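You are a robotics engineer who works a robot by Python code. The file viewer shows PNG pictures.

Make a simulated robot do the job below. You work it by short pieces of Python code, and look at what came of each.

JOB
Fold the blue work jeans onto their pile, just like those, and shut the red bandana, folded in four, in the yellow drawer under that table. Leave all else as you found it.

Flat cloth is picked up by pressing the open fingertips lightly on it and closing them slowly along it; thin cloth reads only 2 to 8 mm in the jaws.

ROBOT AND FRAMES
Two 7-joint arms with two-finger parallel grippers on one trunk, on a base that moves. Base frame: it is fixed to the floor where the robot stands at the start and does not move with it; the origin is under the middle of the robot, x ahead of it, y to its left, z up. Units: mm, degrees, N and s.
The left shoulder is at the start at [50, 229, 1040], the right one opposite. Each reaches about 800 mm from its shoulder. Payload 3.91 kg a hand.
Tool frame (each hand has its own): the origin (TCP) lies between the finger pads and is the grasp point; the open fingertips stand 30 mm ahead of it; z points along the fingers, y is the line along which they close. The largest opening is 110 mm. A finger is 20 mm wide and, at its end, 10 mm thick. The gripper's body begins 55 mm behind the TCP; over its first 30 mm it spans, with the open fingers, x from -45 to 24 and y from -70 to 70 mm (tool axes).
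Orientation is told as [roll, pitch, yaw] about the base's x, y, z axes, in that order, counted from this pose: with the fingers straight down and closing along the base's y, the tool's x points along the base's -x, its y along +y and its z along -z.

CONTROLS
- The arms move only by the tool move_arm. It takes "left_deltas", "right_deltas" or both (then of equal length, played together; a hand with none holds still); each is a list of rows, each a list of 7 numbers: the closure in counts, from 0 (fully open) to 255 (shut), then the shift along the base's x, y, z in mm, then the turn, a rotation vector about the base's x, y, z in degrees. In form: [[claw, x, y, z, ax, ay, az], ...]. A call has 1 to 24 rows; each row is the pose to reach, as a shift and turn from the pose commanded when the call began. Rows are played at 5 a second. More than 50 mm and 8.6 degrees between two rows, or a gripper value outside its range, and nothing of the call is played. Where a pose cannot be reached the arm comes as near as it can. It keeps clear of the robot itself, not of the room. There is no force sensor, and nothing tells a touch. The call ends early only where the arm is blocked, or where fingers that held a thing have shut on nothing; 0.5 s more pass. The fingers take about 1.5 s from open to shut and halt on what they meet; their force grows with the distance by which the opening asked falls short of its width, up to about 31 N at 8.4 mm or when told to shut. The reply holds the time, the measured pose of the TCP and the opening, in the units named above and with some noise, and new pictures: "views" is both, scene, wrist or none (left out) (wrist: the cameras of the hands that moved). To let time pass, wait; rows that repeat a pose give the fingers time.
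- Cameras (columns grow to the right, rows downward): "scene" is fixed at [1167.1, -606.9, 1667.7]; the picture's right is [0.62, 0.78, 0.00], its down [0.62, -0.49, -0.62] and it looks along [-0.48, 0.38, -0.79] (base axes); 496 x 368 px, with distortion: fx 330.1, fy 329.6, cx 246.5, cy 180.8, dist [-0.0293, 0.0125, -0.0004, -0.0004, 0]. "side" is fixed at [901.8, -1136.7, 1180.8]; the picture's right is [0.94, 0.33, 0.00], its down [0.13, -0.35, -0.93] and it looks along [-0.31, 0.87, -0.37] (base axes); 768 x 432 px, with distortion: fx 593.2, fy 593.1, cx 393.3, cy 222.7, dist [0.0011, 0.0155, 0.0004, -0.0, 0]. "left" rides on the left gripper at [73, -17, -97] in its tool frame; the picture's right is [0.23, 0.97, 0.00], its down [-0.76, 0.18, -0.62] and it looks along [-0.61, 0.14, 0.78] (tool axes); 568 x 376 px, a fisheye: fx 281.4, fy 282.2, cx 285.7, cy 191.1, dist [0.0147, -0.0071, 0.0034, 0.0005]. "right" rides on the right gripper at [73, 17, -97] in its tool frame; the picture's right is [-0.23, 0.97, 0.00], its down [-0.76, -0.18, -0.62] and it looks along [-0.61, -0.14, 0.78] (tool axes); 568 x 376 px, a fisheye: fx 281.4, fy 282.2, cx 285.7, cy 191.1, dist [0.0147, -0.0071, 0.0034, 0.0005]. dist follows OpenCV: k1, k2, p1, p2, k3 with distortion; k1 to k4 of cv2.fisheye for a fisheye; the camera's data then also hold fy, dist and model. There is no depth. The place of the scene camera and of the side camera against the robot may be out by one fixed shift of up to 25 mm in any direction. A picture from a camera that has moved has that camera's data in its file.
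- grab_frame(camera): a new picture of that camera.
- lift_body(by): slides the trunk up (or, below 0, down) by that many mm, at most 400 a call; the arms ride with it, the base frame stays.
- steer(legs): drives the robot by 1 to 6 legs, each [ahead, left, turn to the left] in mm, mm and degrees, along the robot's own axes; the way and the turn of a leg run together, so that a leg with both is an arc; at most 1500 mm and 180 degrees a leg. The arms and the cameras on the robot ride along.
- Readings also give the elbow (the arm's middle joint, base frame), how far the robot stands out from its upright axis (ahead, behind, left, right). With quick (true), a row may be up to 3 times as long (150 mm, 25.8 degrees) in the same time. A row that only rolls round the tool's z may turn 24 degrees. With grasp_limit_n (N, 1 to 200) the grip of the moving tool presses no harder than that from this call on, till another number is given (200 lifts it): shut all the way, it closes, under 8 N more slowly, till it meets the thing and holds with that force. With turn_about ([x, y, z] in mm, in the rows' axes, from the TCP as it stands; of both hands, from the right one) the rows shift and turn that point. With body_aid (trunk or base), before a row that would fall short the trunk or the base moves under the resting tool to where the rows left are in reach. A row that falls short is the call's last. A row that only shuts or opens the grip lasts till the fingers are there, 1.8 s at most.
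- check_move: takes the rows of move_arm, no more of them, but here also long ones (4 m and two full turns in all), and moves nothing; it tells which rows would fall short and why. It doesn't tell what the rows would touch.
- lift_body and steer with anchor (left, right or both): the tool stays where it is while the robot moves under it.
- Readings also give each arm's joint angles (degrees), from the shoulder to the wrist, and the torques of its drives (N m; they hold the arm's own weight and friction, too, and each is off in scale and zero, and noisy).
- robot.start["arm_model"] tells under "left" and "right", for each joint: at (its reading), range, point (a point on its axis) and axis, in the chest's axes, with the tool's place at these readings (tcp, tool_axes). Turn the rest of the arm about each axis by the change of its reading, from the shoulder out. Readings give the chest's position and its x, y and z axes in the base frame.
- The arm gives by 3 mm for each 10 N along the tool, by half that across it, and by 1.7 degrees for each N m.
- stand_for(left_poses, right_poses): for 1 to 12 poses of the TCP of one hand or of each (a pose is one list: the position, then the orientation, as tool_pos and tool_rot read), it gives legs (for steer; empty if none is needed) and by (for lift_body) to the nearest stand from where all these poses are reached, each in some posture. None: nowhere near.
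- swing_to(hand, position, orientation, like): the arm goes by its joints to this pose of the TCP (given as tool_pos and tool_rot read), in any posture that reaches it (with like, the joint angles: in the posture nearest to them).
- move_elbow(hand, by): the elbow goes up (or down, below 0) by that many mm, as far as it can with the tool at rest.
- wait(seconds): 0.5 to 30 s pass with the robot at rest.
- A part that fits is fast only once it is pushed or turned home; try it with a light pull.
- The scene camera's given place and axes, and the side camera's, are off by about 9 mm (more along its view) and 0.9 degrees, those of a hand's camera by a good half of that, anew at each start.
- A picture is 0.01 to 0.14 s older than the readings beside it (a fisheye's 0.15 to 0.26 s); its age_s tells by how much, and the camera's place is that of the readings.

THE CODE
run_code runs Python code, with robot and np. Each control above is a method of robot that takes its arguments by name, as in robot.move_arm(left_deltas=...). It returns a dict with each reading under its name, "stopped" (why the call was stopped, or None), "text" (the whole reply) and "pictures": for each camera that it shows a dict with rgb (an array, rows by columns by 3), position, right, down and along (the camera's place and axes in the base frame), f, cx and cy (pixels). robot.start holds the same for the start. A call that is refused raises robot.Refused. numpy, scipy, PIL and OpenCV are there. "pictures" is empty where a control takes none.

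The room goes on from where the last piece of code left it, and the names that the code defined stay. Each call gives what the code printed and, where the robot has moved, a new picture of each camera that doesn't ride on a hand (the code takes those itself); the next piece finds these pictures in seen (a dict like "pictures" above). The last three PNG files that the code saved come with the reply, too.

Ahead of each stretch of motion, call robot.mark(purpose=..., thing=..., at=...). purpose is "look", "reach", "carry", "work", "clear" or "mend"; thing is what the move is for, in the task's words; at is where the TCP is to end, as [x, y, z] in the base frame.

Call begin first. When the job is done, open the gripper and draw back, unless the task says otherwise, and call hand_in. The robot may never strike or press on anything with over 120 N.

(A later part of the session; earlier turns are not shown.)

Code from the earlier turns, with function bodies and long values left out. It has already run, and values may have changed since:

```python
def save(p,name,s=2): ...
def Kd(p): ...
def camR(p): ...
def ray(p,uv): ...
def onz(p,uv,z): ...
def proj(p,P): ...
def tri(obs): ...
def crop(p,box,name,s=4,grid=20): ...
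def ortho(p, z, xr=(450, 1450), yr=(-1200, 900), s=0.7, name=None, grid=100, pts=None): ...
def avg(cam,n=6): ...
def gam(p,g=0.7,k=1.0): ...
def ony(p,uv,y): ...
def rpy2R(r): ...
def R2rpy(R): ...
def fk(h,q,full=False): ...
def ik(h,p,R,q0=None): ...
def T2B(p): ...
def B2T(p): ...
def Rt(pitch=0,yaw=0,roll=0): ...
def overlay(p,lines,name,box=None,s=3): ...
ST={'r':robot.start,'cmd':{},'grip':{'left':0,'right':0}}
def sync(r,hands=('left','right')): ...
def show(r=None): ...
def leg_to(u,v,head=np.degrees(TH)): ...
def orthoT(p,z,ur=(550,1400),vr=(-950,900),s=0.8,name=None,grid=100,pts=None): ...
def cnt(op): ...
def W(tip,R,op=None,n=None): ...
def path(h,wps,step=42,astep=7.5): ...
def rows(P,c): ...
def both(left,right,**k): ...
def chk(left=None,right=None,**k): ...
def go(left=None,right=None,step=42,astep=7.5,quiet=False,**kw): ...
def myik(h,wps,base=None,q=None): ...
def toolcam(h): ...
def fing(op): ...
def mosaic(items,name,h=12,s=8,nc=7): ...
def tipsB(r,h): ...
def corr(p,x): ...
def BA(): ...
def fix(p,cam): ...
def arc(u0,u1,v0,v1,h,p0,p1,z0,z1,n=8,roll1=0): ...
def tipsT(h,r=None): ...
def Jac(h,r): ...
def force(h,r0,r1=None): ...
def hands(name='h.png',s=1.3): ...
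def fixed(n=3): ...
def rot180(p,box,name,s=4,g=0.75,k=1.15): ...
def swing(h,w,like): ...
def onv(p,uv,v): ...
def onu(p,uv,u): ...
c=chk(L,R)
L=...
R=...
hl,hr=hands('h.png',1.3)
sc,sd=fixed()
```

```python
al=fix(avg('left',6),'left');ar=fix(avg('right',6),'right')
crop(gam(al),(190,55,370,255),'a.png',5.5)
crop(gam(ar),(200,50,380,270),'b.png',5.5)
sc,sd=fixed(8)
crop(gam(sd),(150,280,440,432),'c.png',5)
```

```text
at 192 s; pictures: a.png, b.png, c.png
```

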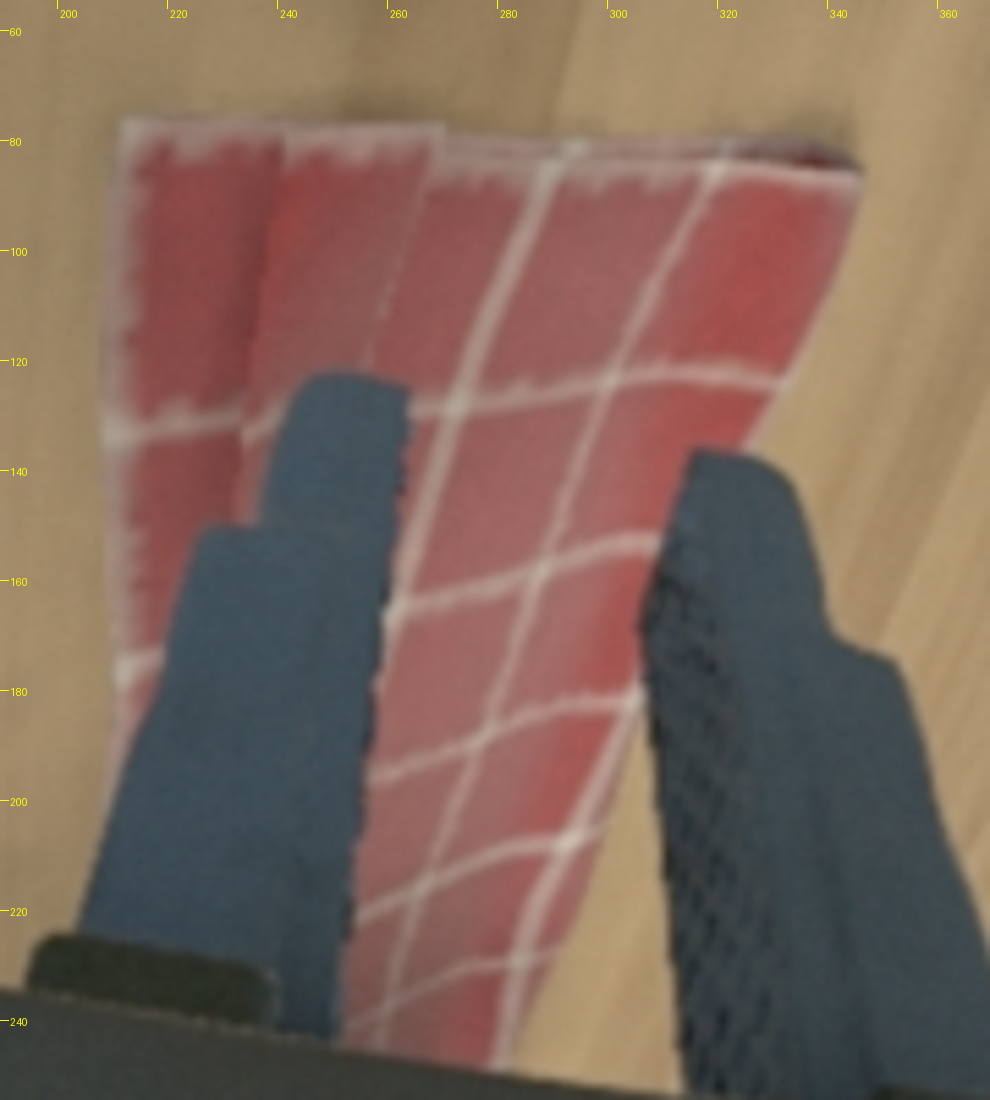

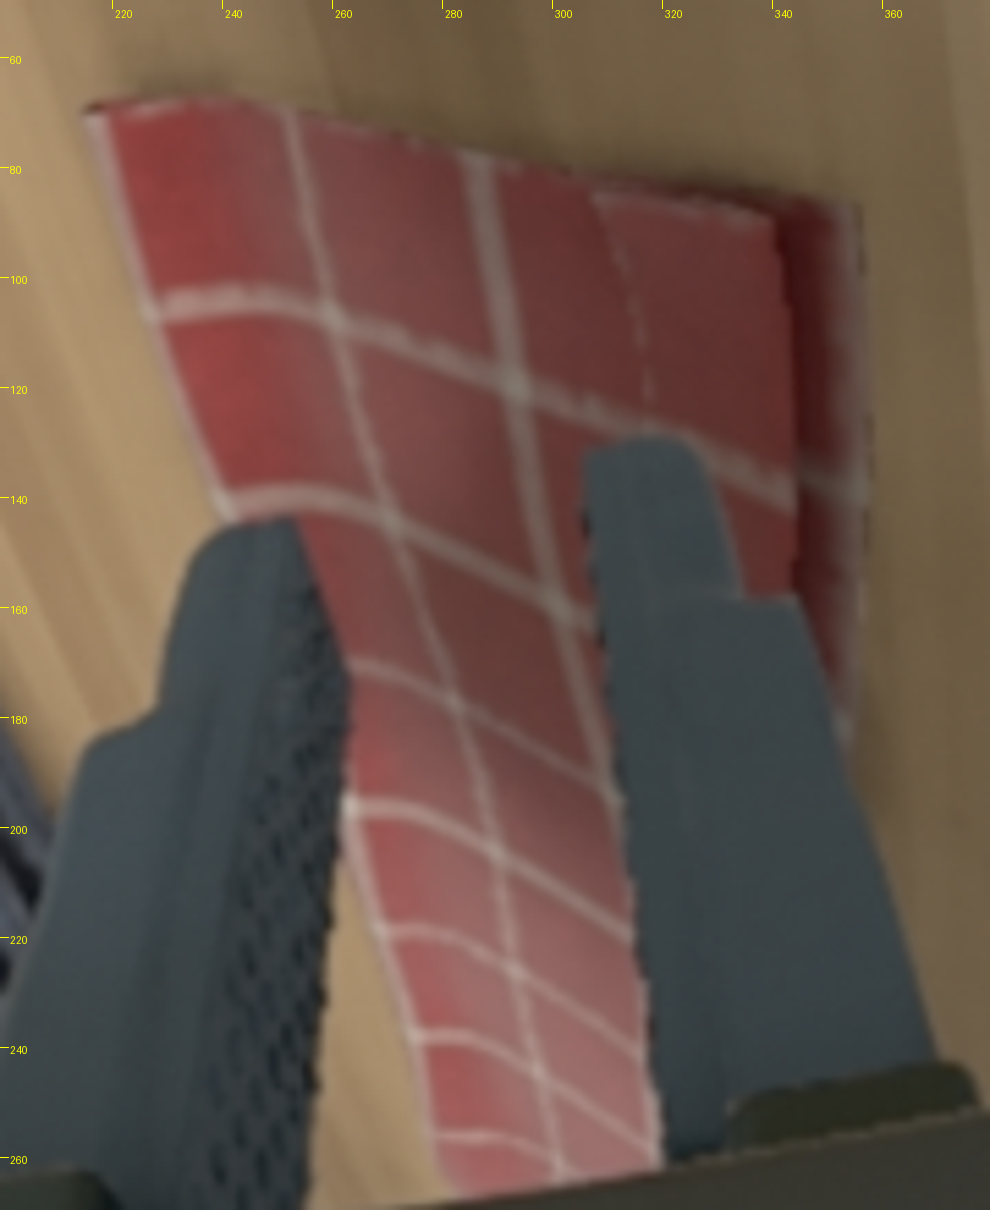

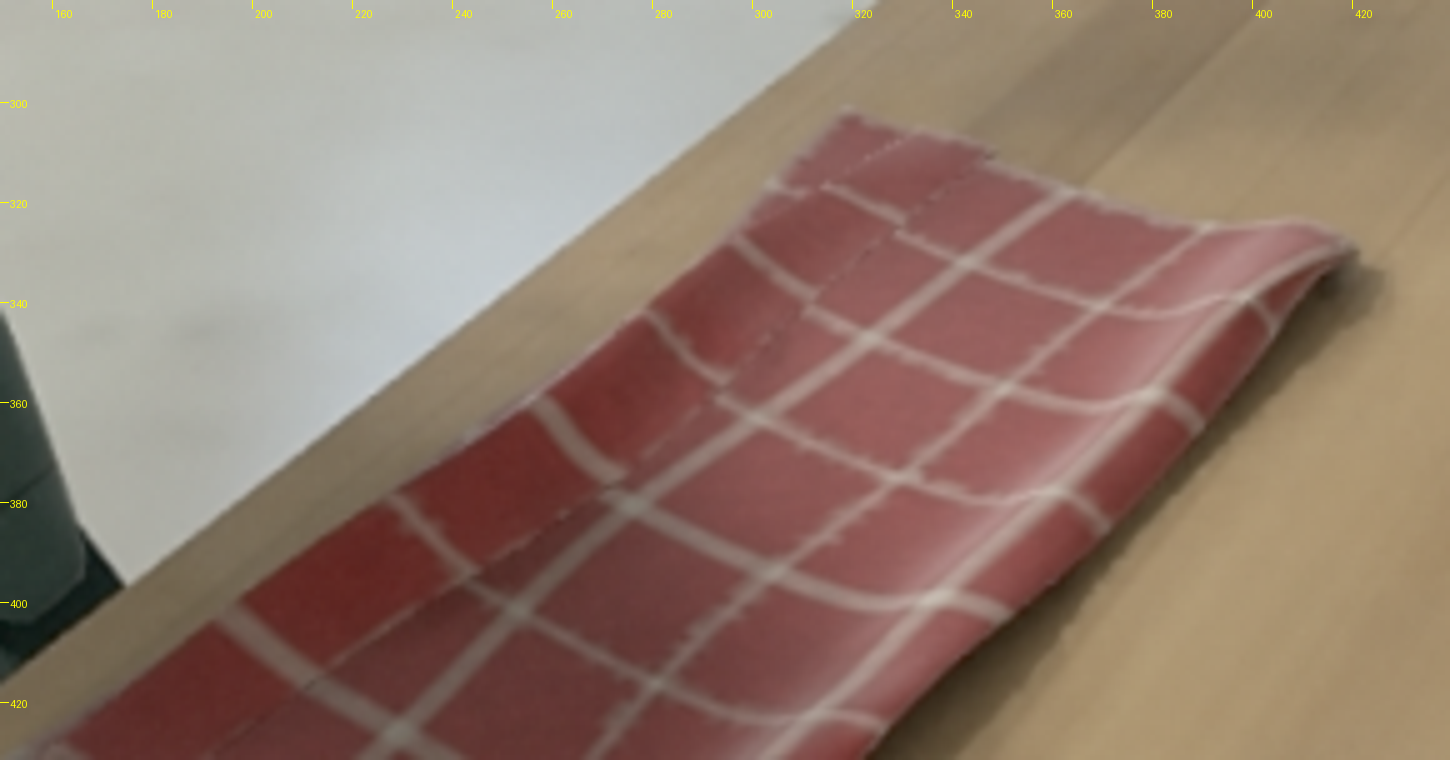

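```python
def P(x,y,x0=150,y0=280,s=5): return np.array([x0+x/s-.5,y0+y/s-.5])
pairs=[((915,130),(993,153)),((823,186),(905,220)),((735,237),(815,298)),((645,312),(726,382)),((537,400),(622,477)),((390,495),(474,575)),((222,613),(312,682))]
for a,b in pairs:
    e=B2T(onz(sd,P(*b),806))
    c=onv(sd,P(*a),e[1]+1.5)
    print('edge',e.round(1),'crease',np.round(c,1))
for uv in [(240.5,78),(270,78),(233,134),(212,77),(210,134)]: print('L',B2T(onz(al,np.array(uv,float),801)).round(1))
for uv in [(340,89),(307,84),(344,141),(317,126),(355,87),(357,140)]: print('R',B2T(onz(ar,np.array(uv,float),806)).round(1))
orthoT(gam(sc),807,(600,820),(-800,-400),3.4,'b.png',20)
orthoT(gam(sd),807,(600,820),(-800,-400),3.4,'c.png',20)
```

```text
edge [ 683.7 -445.8  806. ] crease [ 659. -444.  806.]
edge [ 680.5 -484.1  806. ] crease [ 656. -483.  808.]
edge [ 679.8 -523.7  806. ] crease [ 657. -522.  816.]
edge [ 680.8 -561.8  806. ] crease [ 658. -560.  817.]
edge [ 681.1 -601.2  806. ] crease [ 658. -600.  818.]
edge [ 673.8 -641.6  806. ] crease [ 652. -640.  818.]
edge [ 666.6 -681.4  806. ] crease [ 643. -680.  813.]
L [ 651.8 -439.1  801. ]
L [ 679.5 -441.1  801. ]
L [ 652.6 -482.9  801. ]
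L [ 628.9 -436.2  801. ]
L [ 631.9 -477.9  801. ]
R [ 634.4 -758.9  806. ]
R [ 662.6 -760.4  806. ]
R [ 637.6 -719.   806. ]
R [ 661.3 -726.8  806. ]
R [ 622.5 -761.4  806. ]
R [ 626.1 -722.6  806. ]
at 192 s; pictures: b.png, c.png
```

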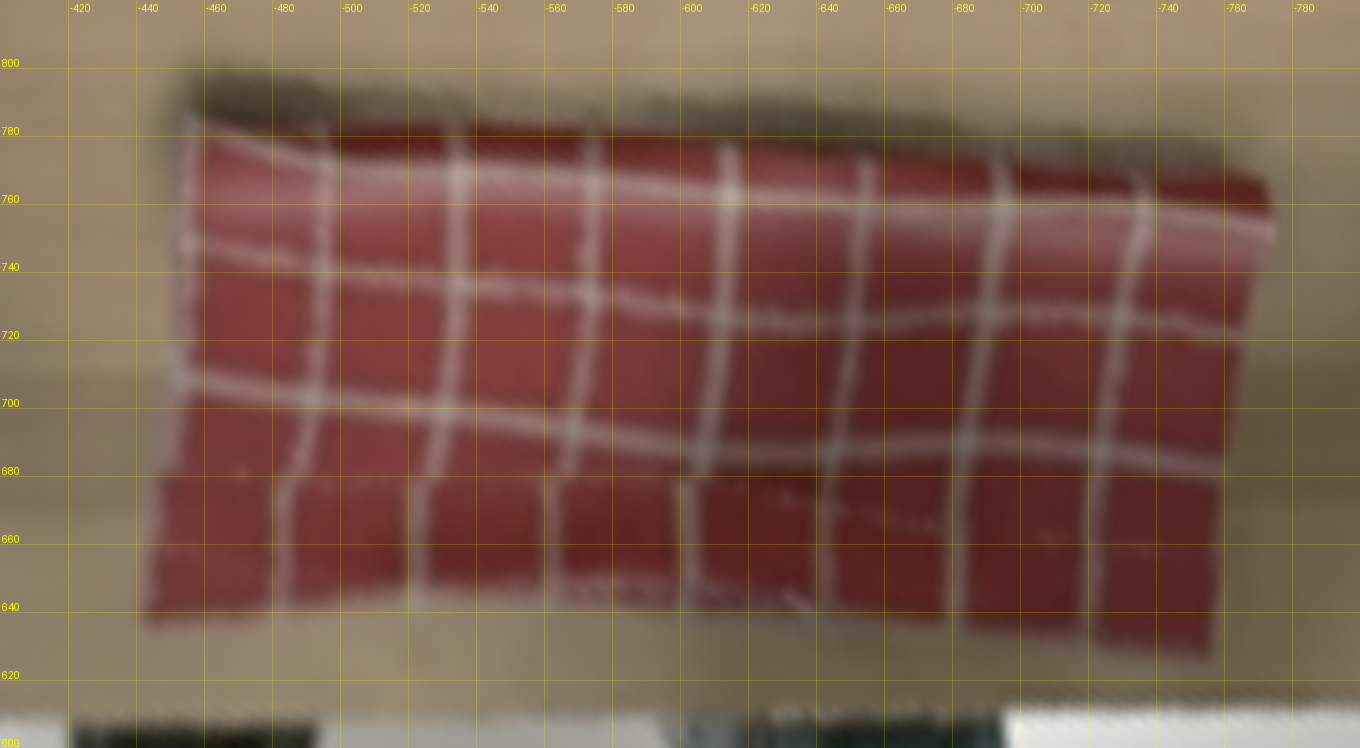

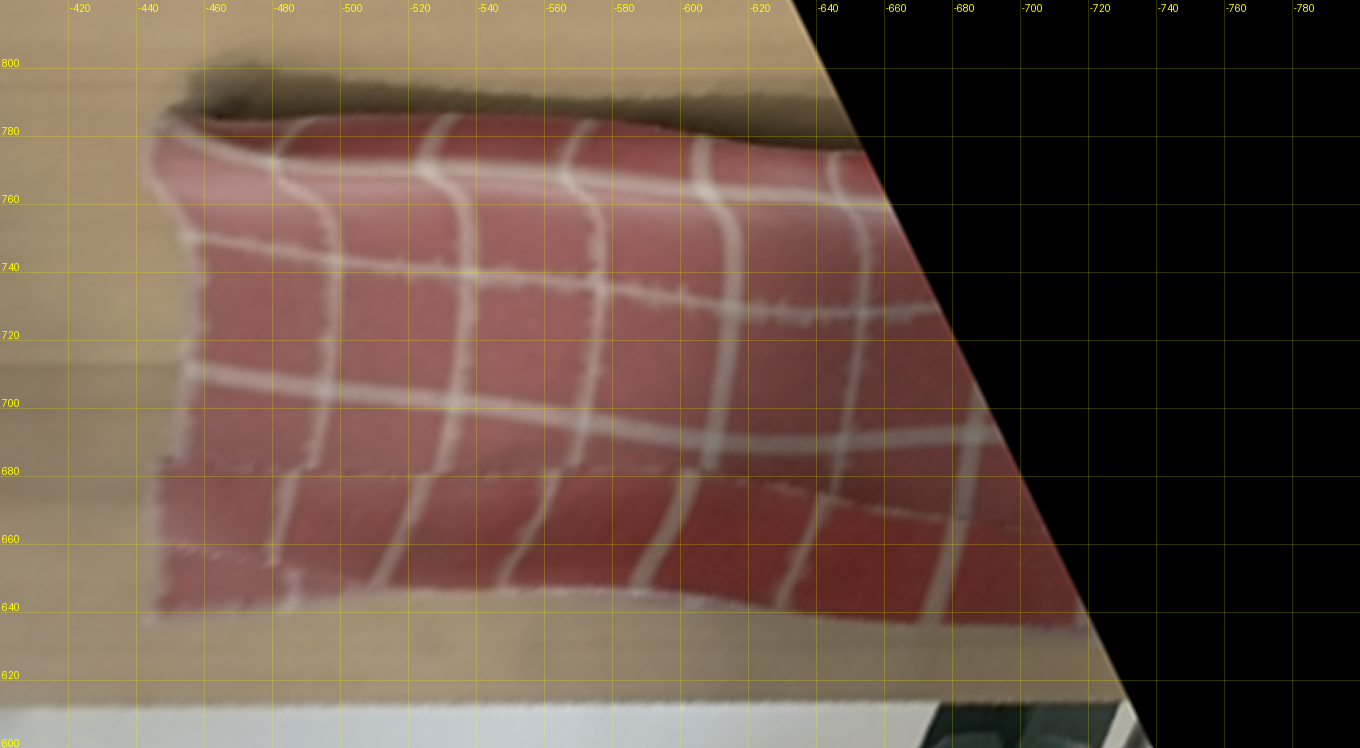

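```python
RL=Rt(20,-90);RR=Rt(20,90)
L=[W((685,-495,850),Rt(32,-90),24,n=2),W((708,-518,824),RL,24,n=2),W((710,-520,810.5),RL,24,n=1)]
R=[W((672,-715,854),Rt(32,90),24,n=2),W((694,-695,828),RR,24,n=2),W((696,-693,815.5),RR,24,n=1)]
c=chk(L,R)
if 'short' not in c['text']:
    robot.mark(purpose='mend',thing='red bandana',at=[round(float(x)) for x in R[-1]['p']])
    go(L,R)
    hl,hr=hands('h.png',1.3)
    sc,sd=fixed(4)
    crop(gam(sd),(150,280,440,432),'c.png',5)
```

```text
5 rows: every row is in reach
t 193.0 stopped None base [ 190.7 -595. ] -6.3 chest z 1141.1
  left T [ 698.9 -520.2  838.1] tip [ 709.2 -520.2  809.9] err [-0.8 -0.2 -0.6] open 24.0 q [69.0, 26.0, -86.0, 96.0, 52.0, -80.0, -19.0] tau [11.97, -0.02, 5.59, 1.93, -0.4, 0.11, -0.06]
  right T [ 686.2 -691.7  843.2] tip [ 696.4 -691.9  815. ] err [ 0.4  1.3 -0.5] open 24.1 q [82.0, 30.0, -102.0, 100.0, 60.0, -71.0, -11.0] tau [13.78, 0.23, 5.89, 2.24, -0.3, 0.03, 0.03]
at 193 s; pictures: scene, side, h.png, c.png
```

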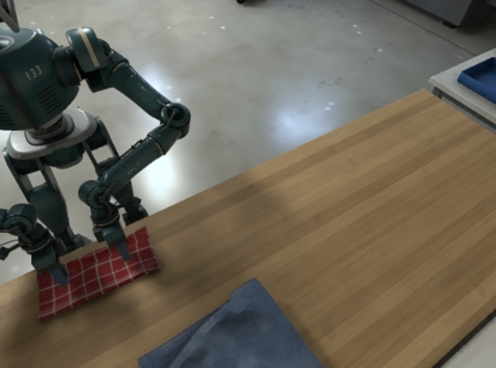

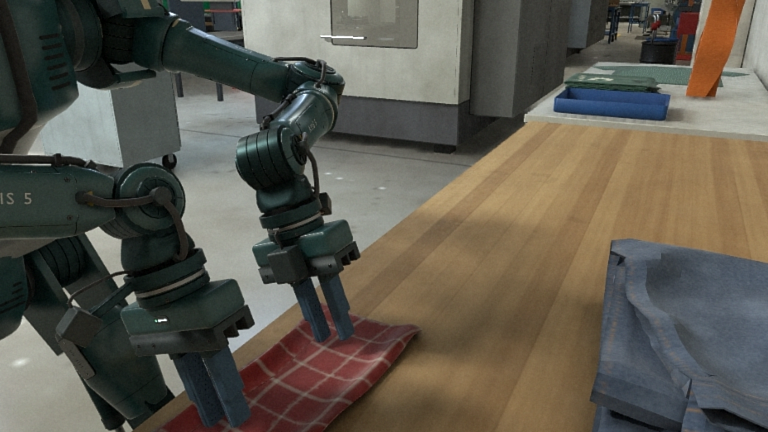

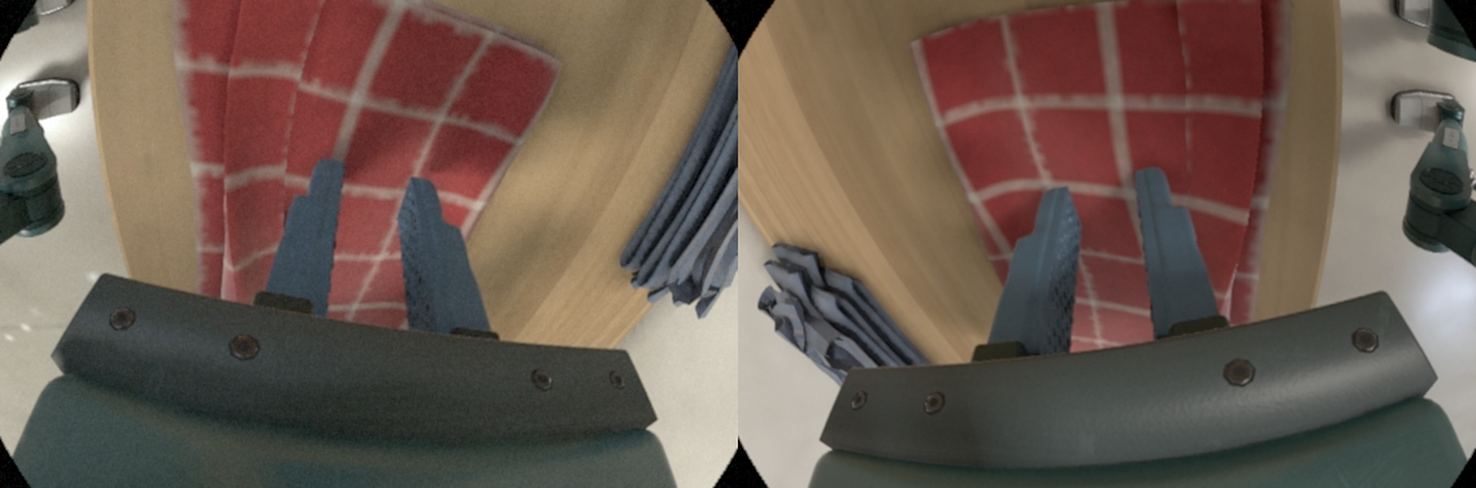

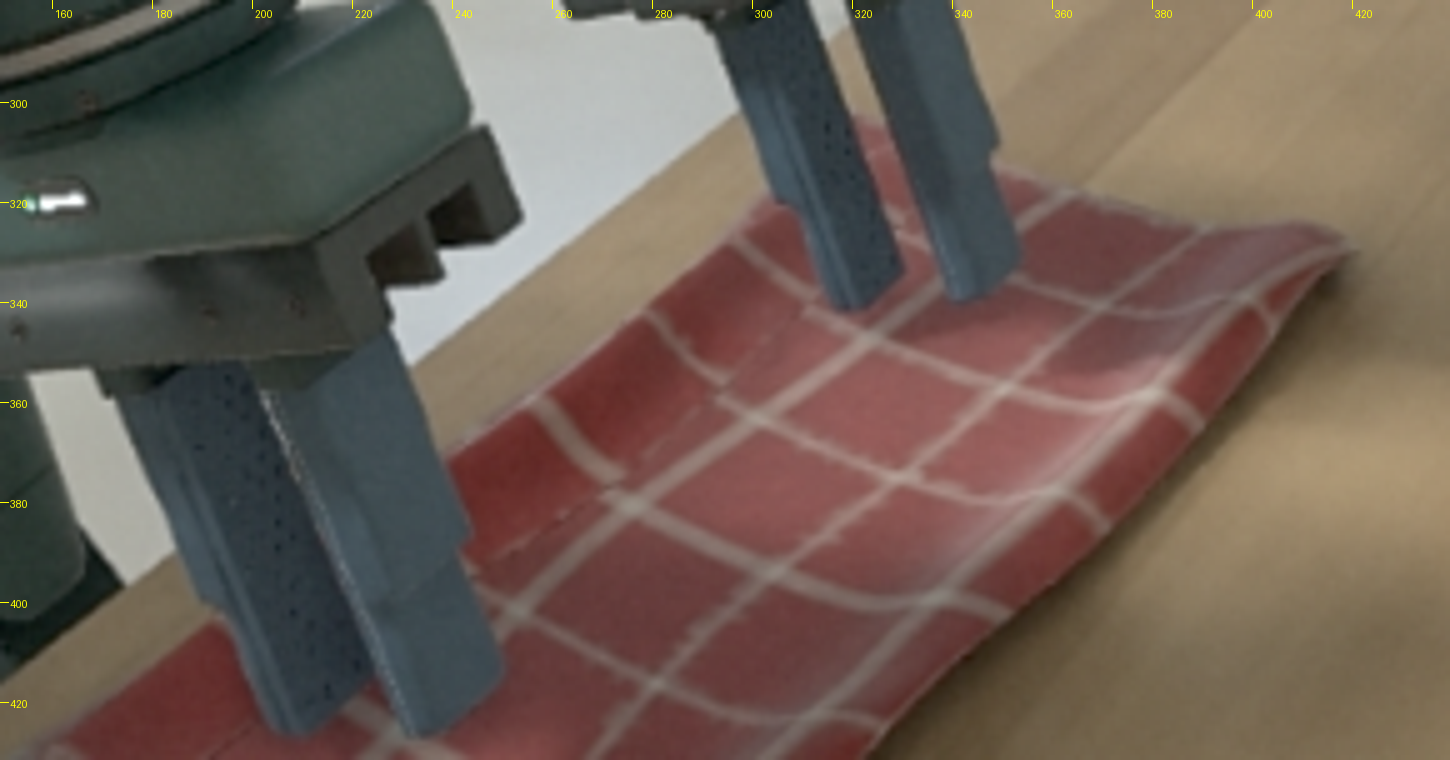

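```python
for h,p,tipuv,grid in (('left',hl,(253,123),[((227,143),(815,300)),((266,76),(965,265))]),('right',hr,(318,129),[((347,146),(312,682))])):
    print(h,'cam',B2T(p['position']).round(1))
    print(' hand view of finger on z=804',B2T(onz(p,np.array(tipuv,float),804)).round(1))
    for a,b in grid:
        print(' grid hand',B2T(onz(p,np.array(a,float),804)).round(1),'side',B2T(onz(sd,P(*b),804)).round(1))
print('side view left finger',B2T(onz(sd,P(850,311),804)).round(1),'right',B2T(onz(sd,P(297,737),804)).round(1), B2T(sd['position']))
crop(gam(hl),(130,0,440,230),'a.png',4)
crop(gam(hr),(130,0,440,230),'b.png',4)
```

```text
left cam [ 651.4 -449.8  923. ]
 hand view of finger on z=804 [ 692.1 -511.   804. ]
 grid hand [ 680.3 -522.5  804. ] side [ 678.5 -521.8  804. ]
 grid hand [ 693.9 -486.4  804. ] side [ 702.9 -492.8  804. ]
right cam [ 637.6 -761.7  925. ]
 hand view of finger on z=804 [ 679.6 -699.6  804. ]
 grid hand [ 666.  -689.5  804. ] side [ 664.7 -679.6  804. ]
side view left finger [ 688.6 -522.2  804. ] right [ 673. -693.  804.] [ 1031.34202223 -1026.5333925   1193.68704358]
at 193 s; pictures: a.png, b.png
```

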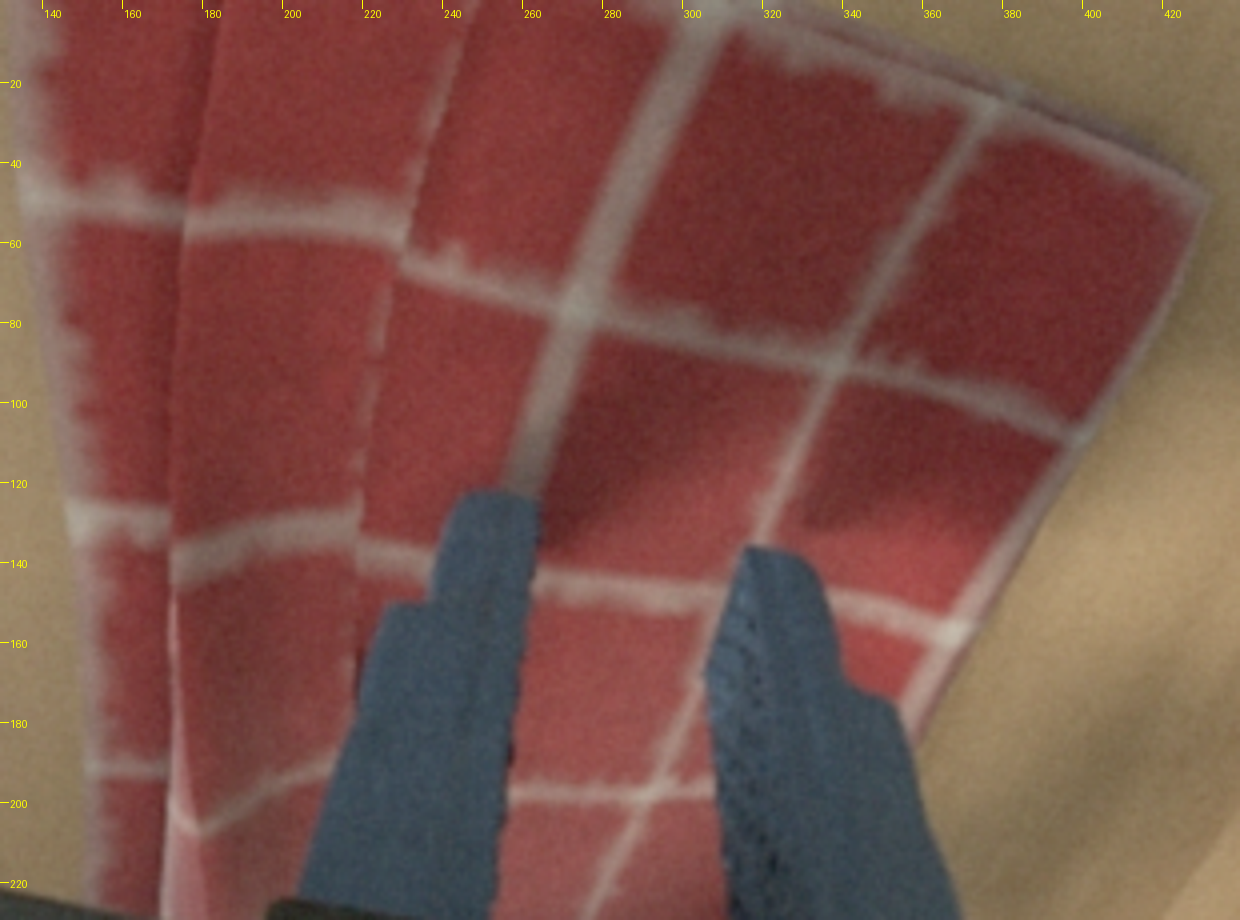

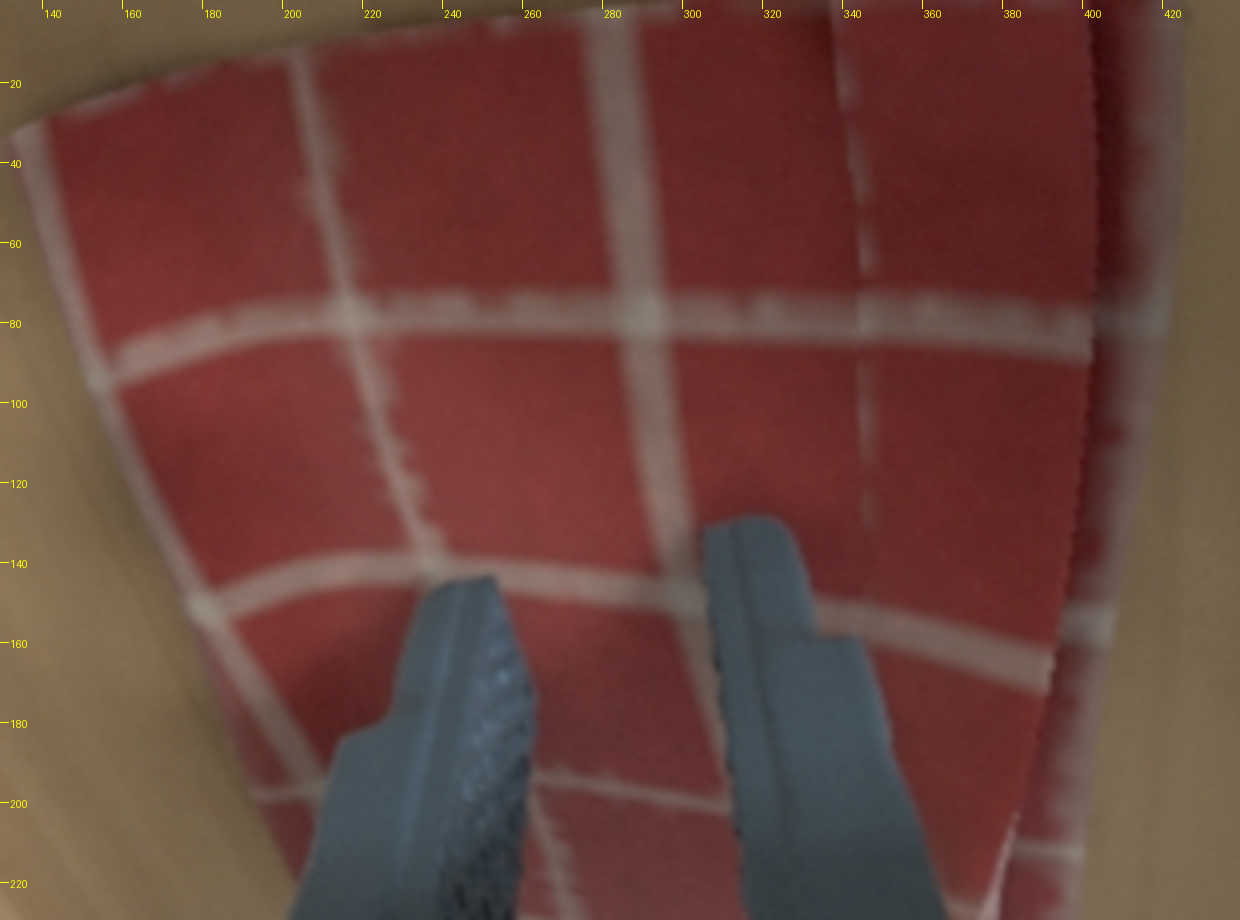

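```python
L=[W((700,-521,808),RL,24,n=1),W((660,-521,808),RL,24,n=3)]
R=[W((686,-693,815),RR,24,n=1),W((646,-693,815),RR,24,n=3)]
go(L,R)
hl,hr=hands('h.png',1.3)
sc,sd=fixed(4)
crop(gam(sd),(120,280,440,432),'c.png',4.5)
orthoT(gam(sc),807,(580,820),(-800,-400),3,'b.png',20)
```

```text
t 194.1 stopped None base [ 190.7 -595. ] -6.3 chest z 1141.1
  left T [ 648.9 -520.3  836.5] tip [ 659.3 -520.3  808.3] err [-0.8  0.7  0.3] open 24.0 q [67.0, 30.0, -87.0, 107.0, 49.0, -84.0, -11.0] tau [11.42, -0.31, 5.73, 1.65, -0.25, -0.06, -0.12]
  right T [ 636.3 -692.4  842.8] tip [ 646.7 -692.5  814.6] err [ 0.6  0.6 -0.4] open 24.1 q [81.0, 32.0, -103.0, 112.0, 56.0, -75.0, -3.0] tau [11.78, -0.89, 5.39, 1.94, -0.11, -0.1, -0.11]
at 194 s; pictures: scene, side, h.png, c.png, b.png
```

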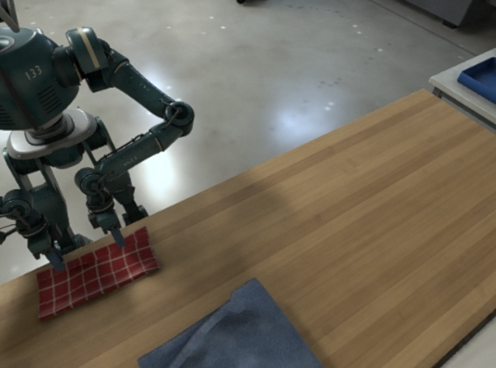

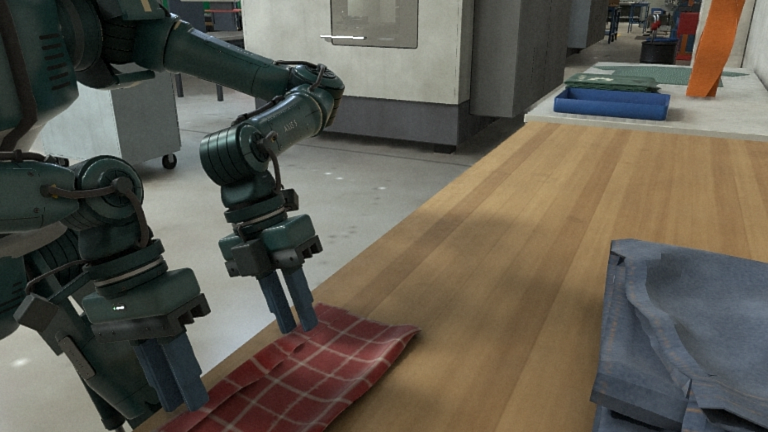

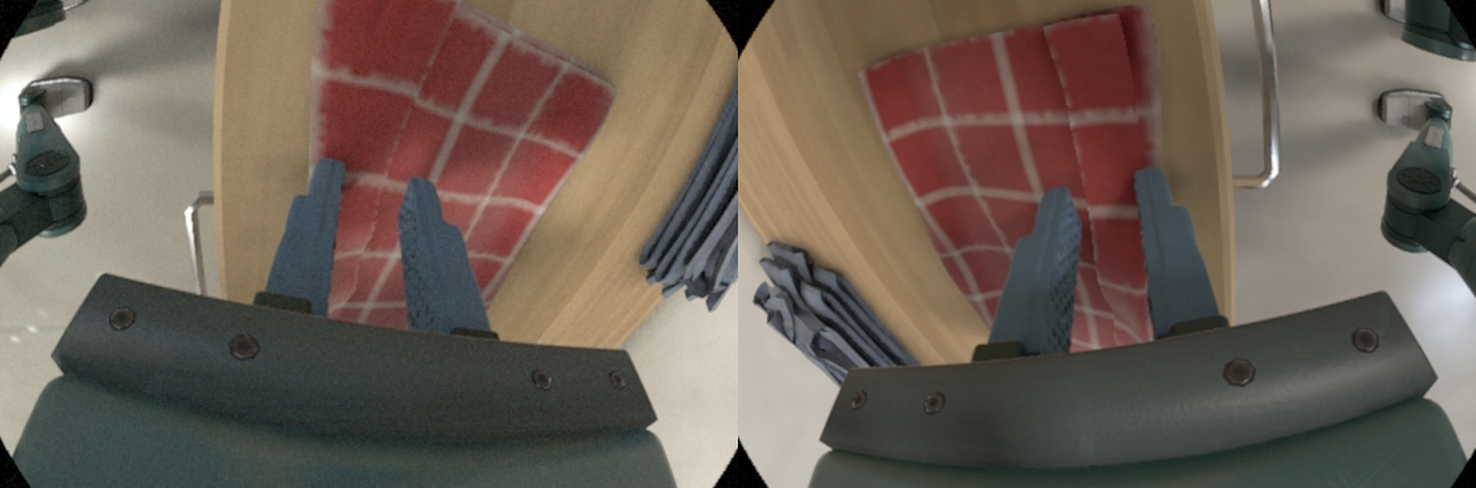

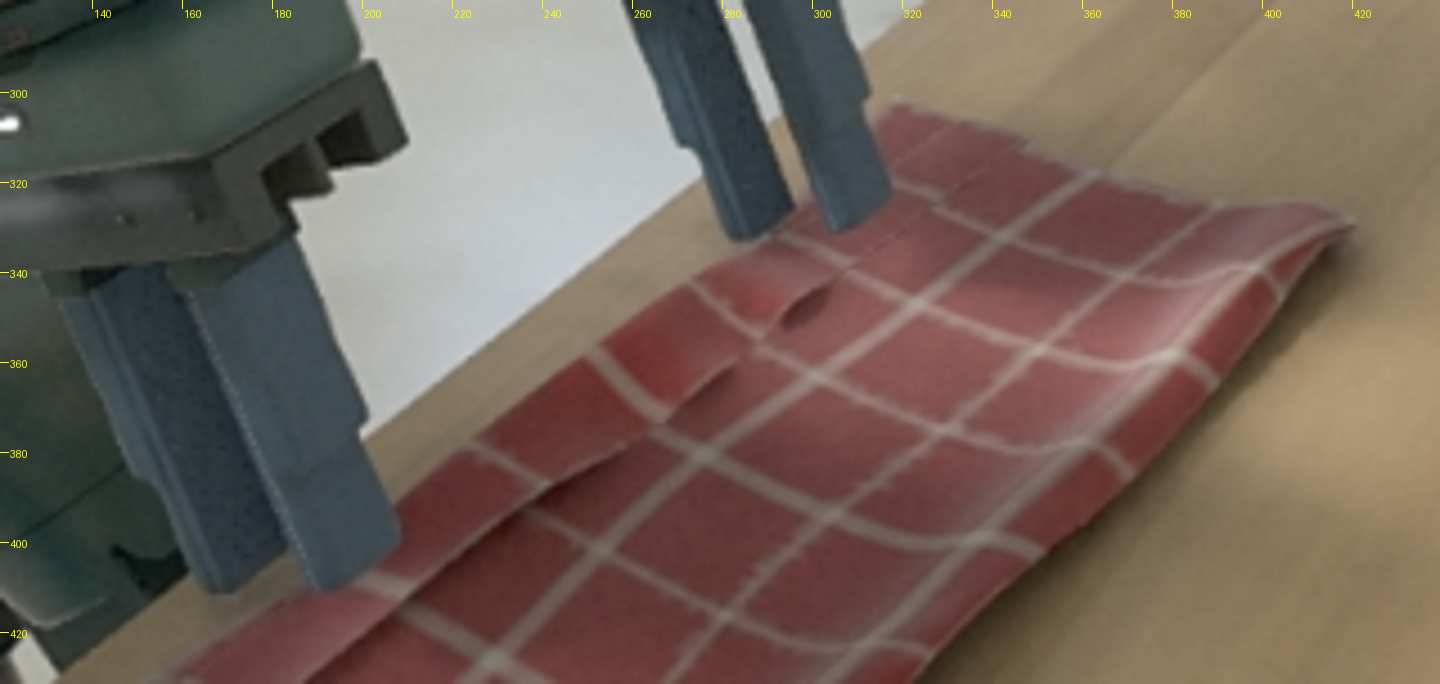

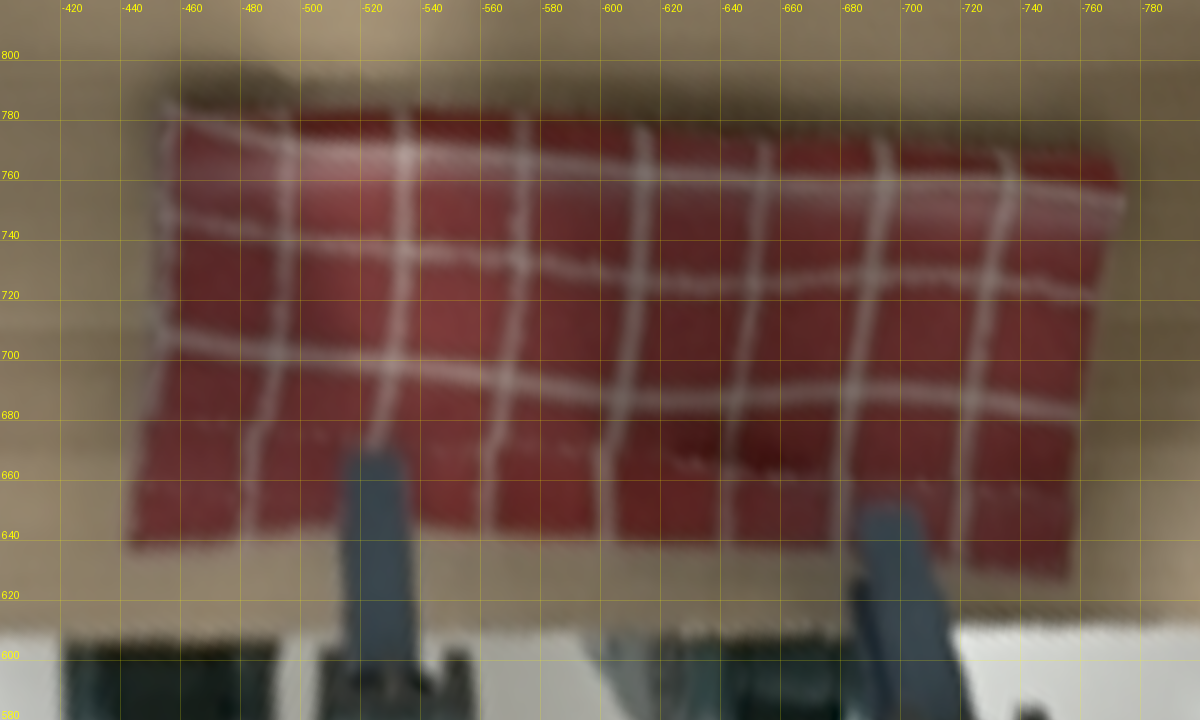

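```python
RL=Rt(-3,-90);RR=Rt(-3,90)
L=[W((668,-520,830),Rt(17,-90),28,n=1),W((745,-510,840),Rt(3,-90),46,n=2),W((770,-506,828),RL,52,n=1),W((771,-505,808),RL,52,n=1)]
R=[W((654,-696,835),Rt(17,90),28,n=1),W((732,-720,845),Rt(3,90),46,n=2),W((758,-727,833),RR,52,n=1),W((759,-728,813),RR,52,n=1)]
c=chk(L,R)
if 'short' not in c['text']:
    robot.mark(purpose='mend',thing='red bandana',at=[round(float(x)) for x in R[-1]['p']])
    go(L,R)
    hl,hr=hands('h.png',1.3)
    sc,sd=fixed(4)
    crop(gam(sd),(120,280,460,432),'c.png',4.2)
    orthoT(gam(sc),807,(580,820),(-800,-400),3,'b.png',20)
```

```text
5 rows: every row is in reach
t 195.6 stopped None base [ 190.7 -595. ] -6.3 chest z 1141.5
  left T [ 771.9 -505.7  838.3] tip [ 770.3 -505.9  808.3] err [-0.7 -0.7  0.3] open 51.8 q [74.0, 10.0, -79.0, 50.0, 75.0, -88.0, -51.0] tau [14.69, -0.57, 3.98, 1.67, -0.06, -0.03, -0.03]
  right T [ 761.3 -727.5  842.9] tip [ 759.7 -727.4  812.9] err [ 0.8  0.5 -0.1] open 51.8 q [81.0, 18.0, -95.0, 59.0, 89.0, -81.0, -50.0] tau [16.92, 0.45, 5.13, 1.31, -0.02, -0.04, 0.04]
at 196 s; pictures: scene, side, h.png, c.png, b.png
```

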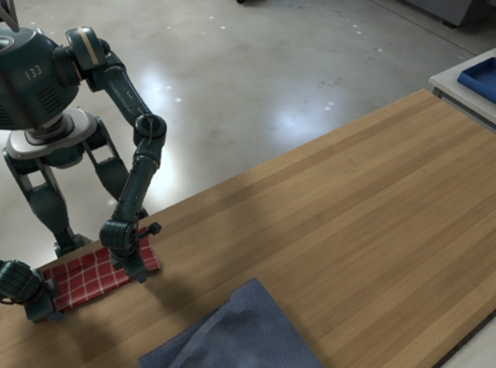

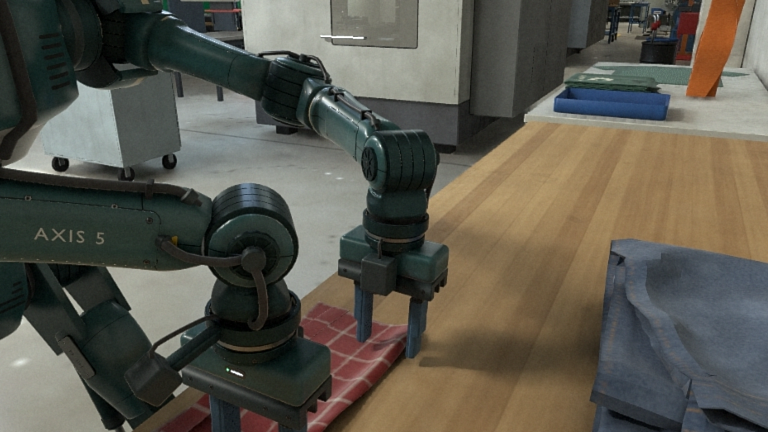

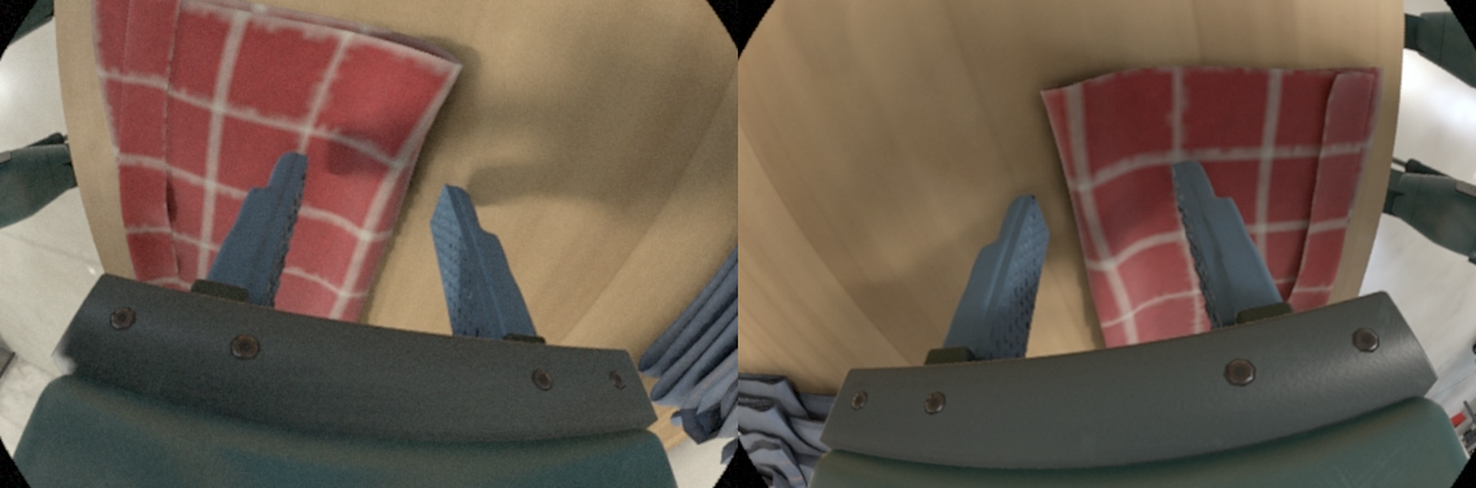

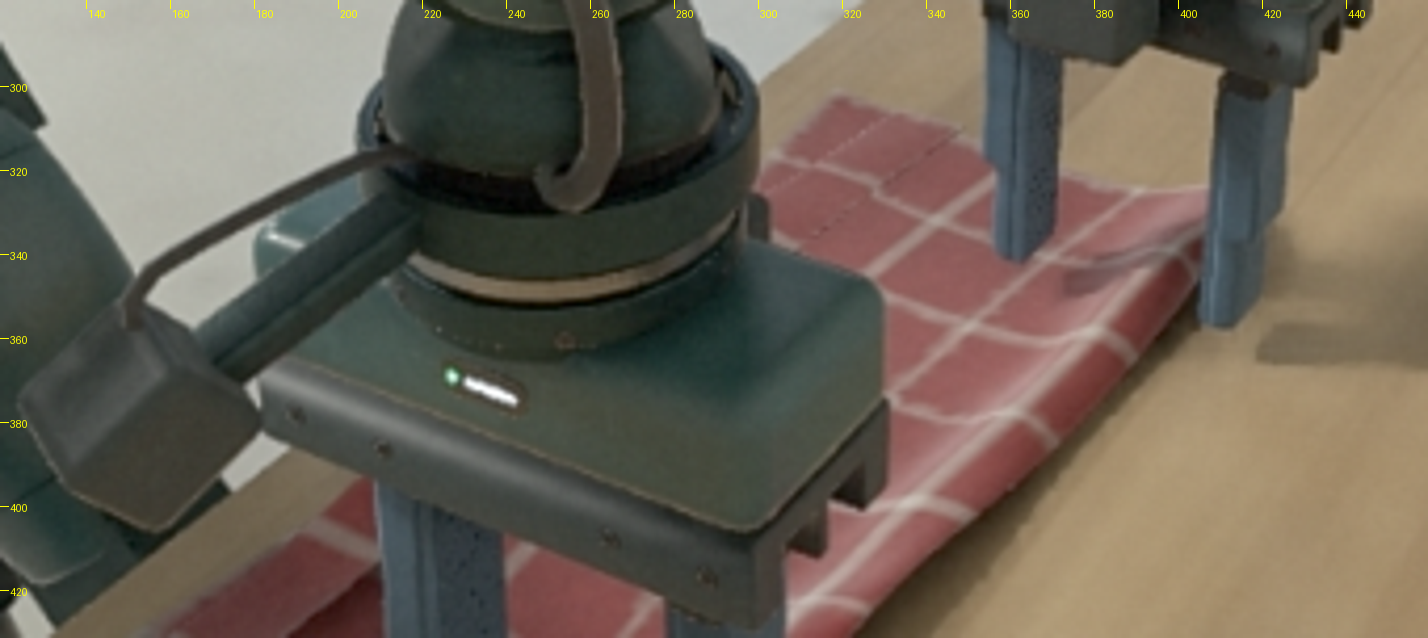

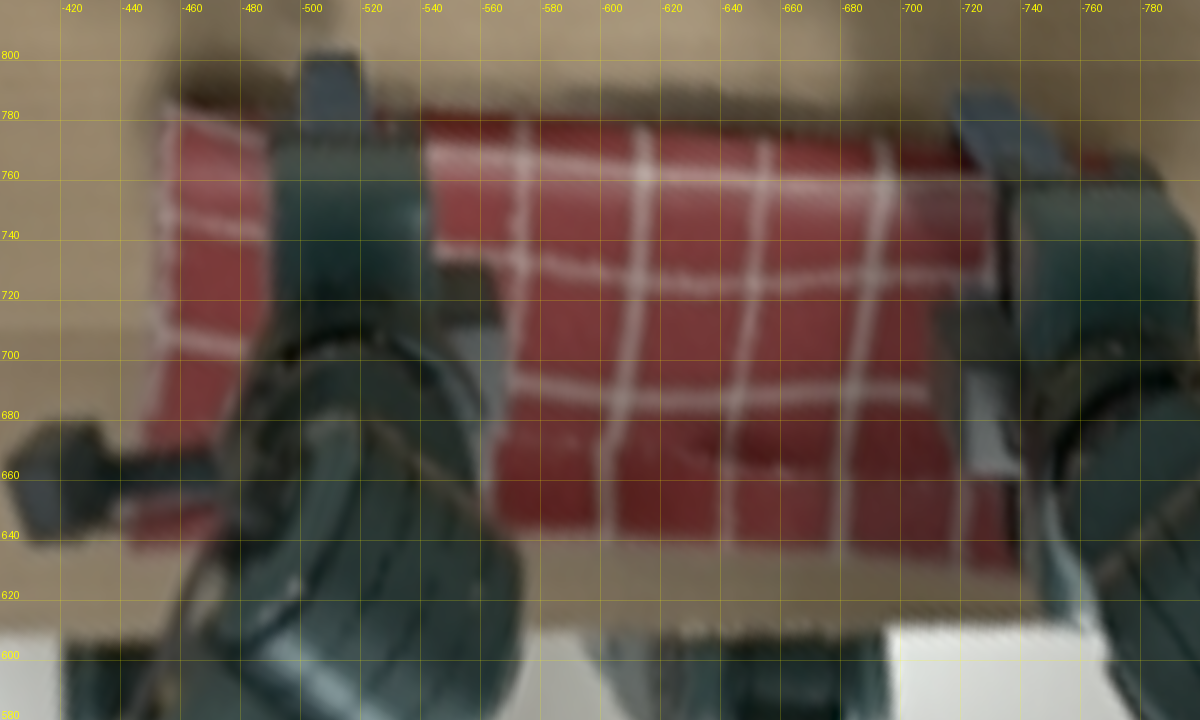

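```python
r0=ST['r']
go([W((774,-505,797.5),RL,50,n=2)],[W((761,-728,802.5),RR,50,n=2)])
print(force('left',r0),force('right',r0))
hl,hr=hands('h.png',1.3)
sc,sd=fixed(4)
crop(gam(sd),(300,280,460,400),'c.png',7)
```

```text
t 196.9 stopped None base [ 190.7 -595. ] -6.3 chest z 1141.5
  left T [ 774.6 -504.6  828.3] tip [ 773.1 -504.6  798.3] err [-1.   0.4  0.8] open 51.5 q [73.0, 10.0, -80.0, 48.0, 74.0, -86.0, -52.0] tau [14.52, -1.2, 3.73, 1.57, 0.06, 0.27, -0.11]
  right T [ 764.  -727.9  833.9] tip [ 762.5 -728.   803.9] err [1.4 0.1 1.4] open 49.0 q [80.0, 18.0, -95.0, 57.0, 88.0, -80.0, -50.0] tau [14.7, -0.73, 3.89, 1.1, 0.18, -0.11, 0.0]
[-1.3  1.2  1.3] [-0.5 -1.6  4.9]
at 197 s; pictures: scene, side, h.png, c.png
```

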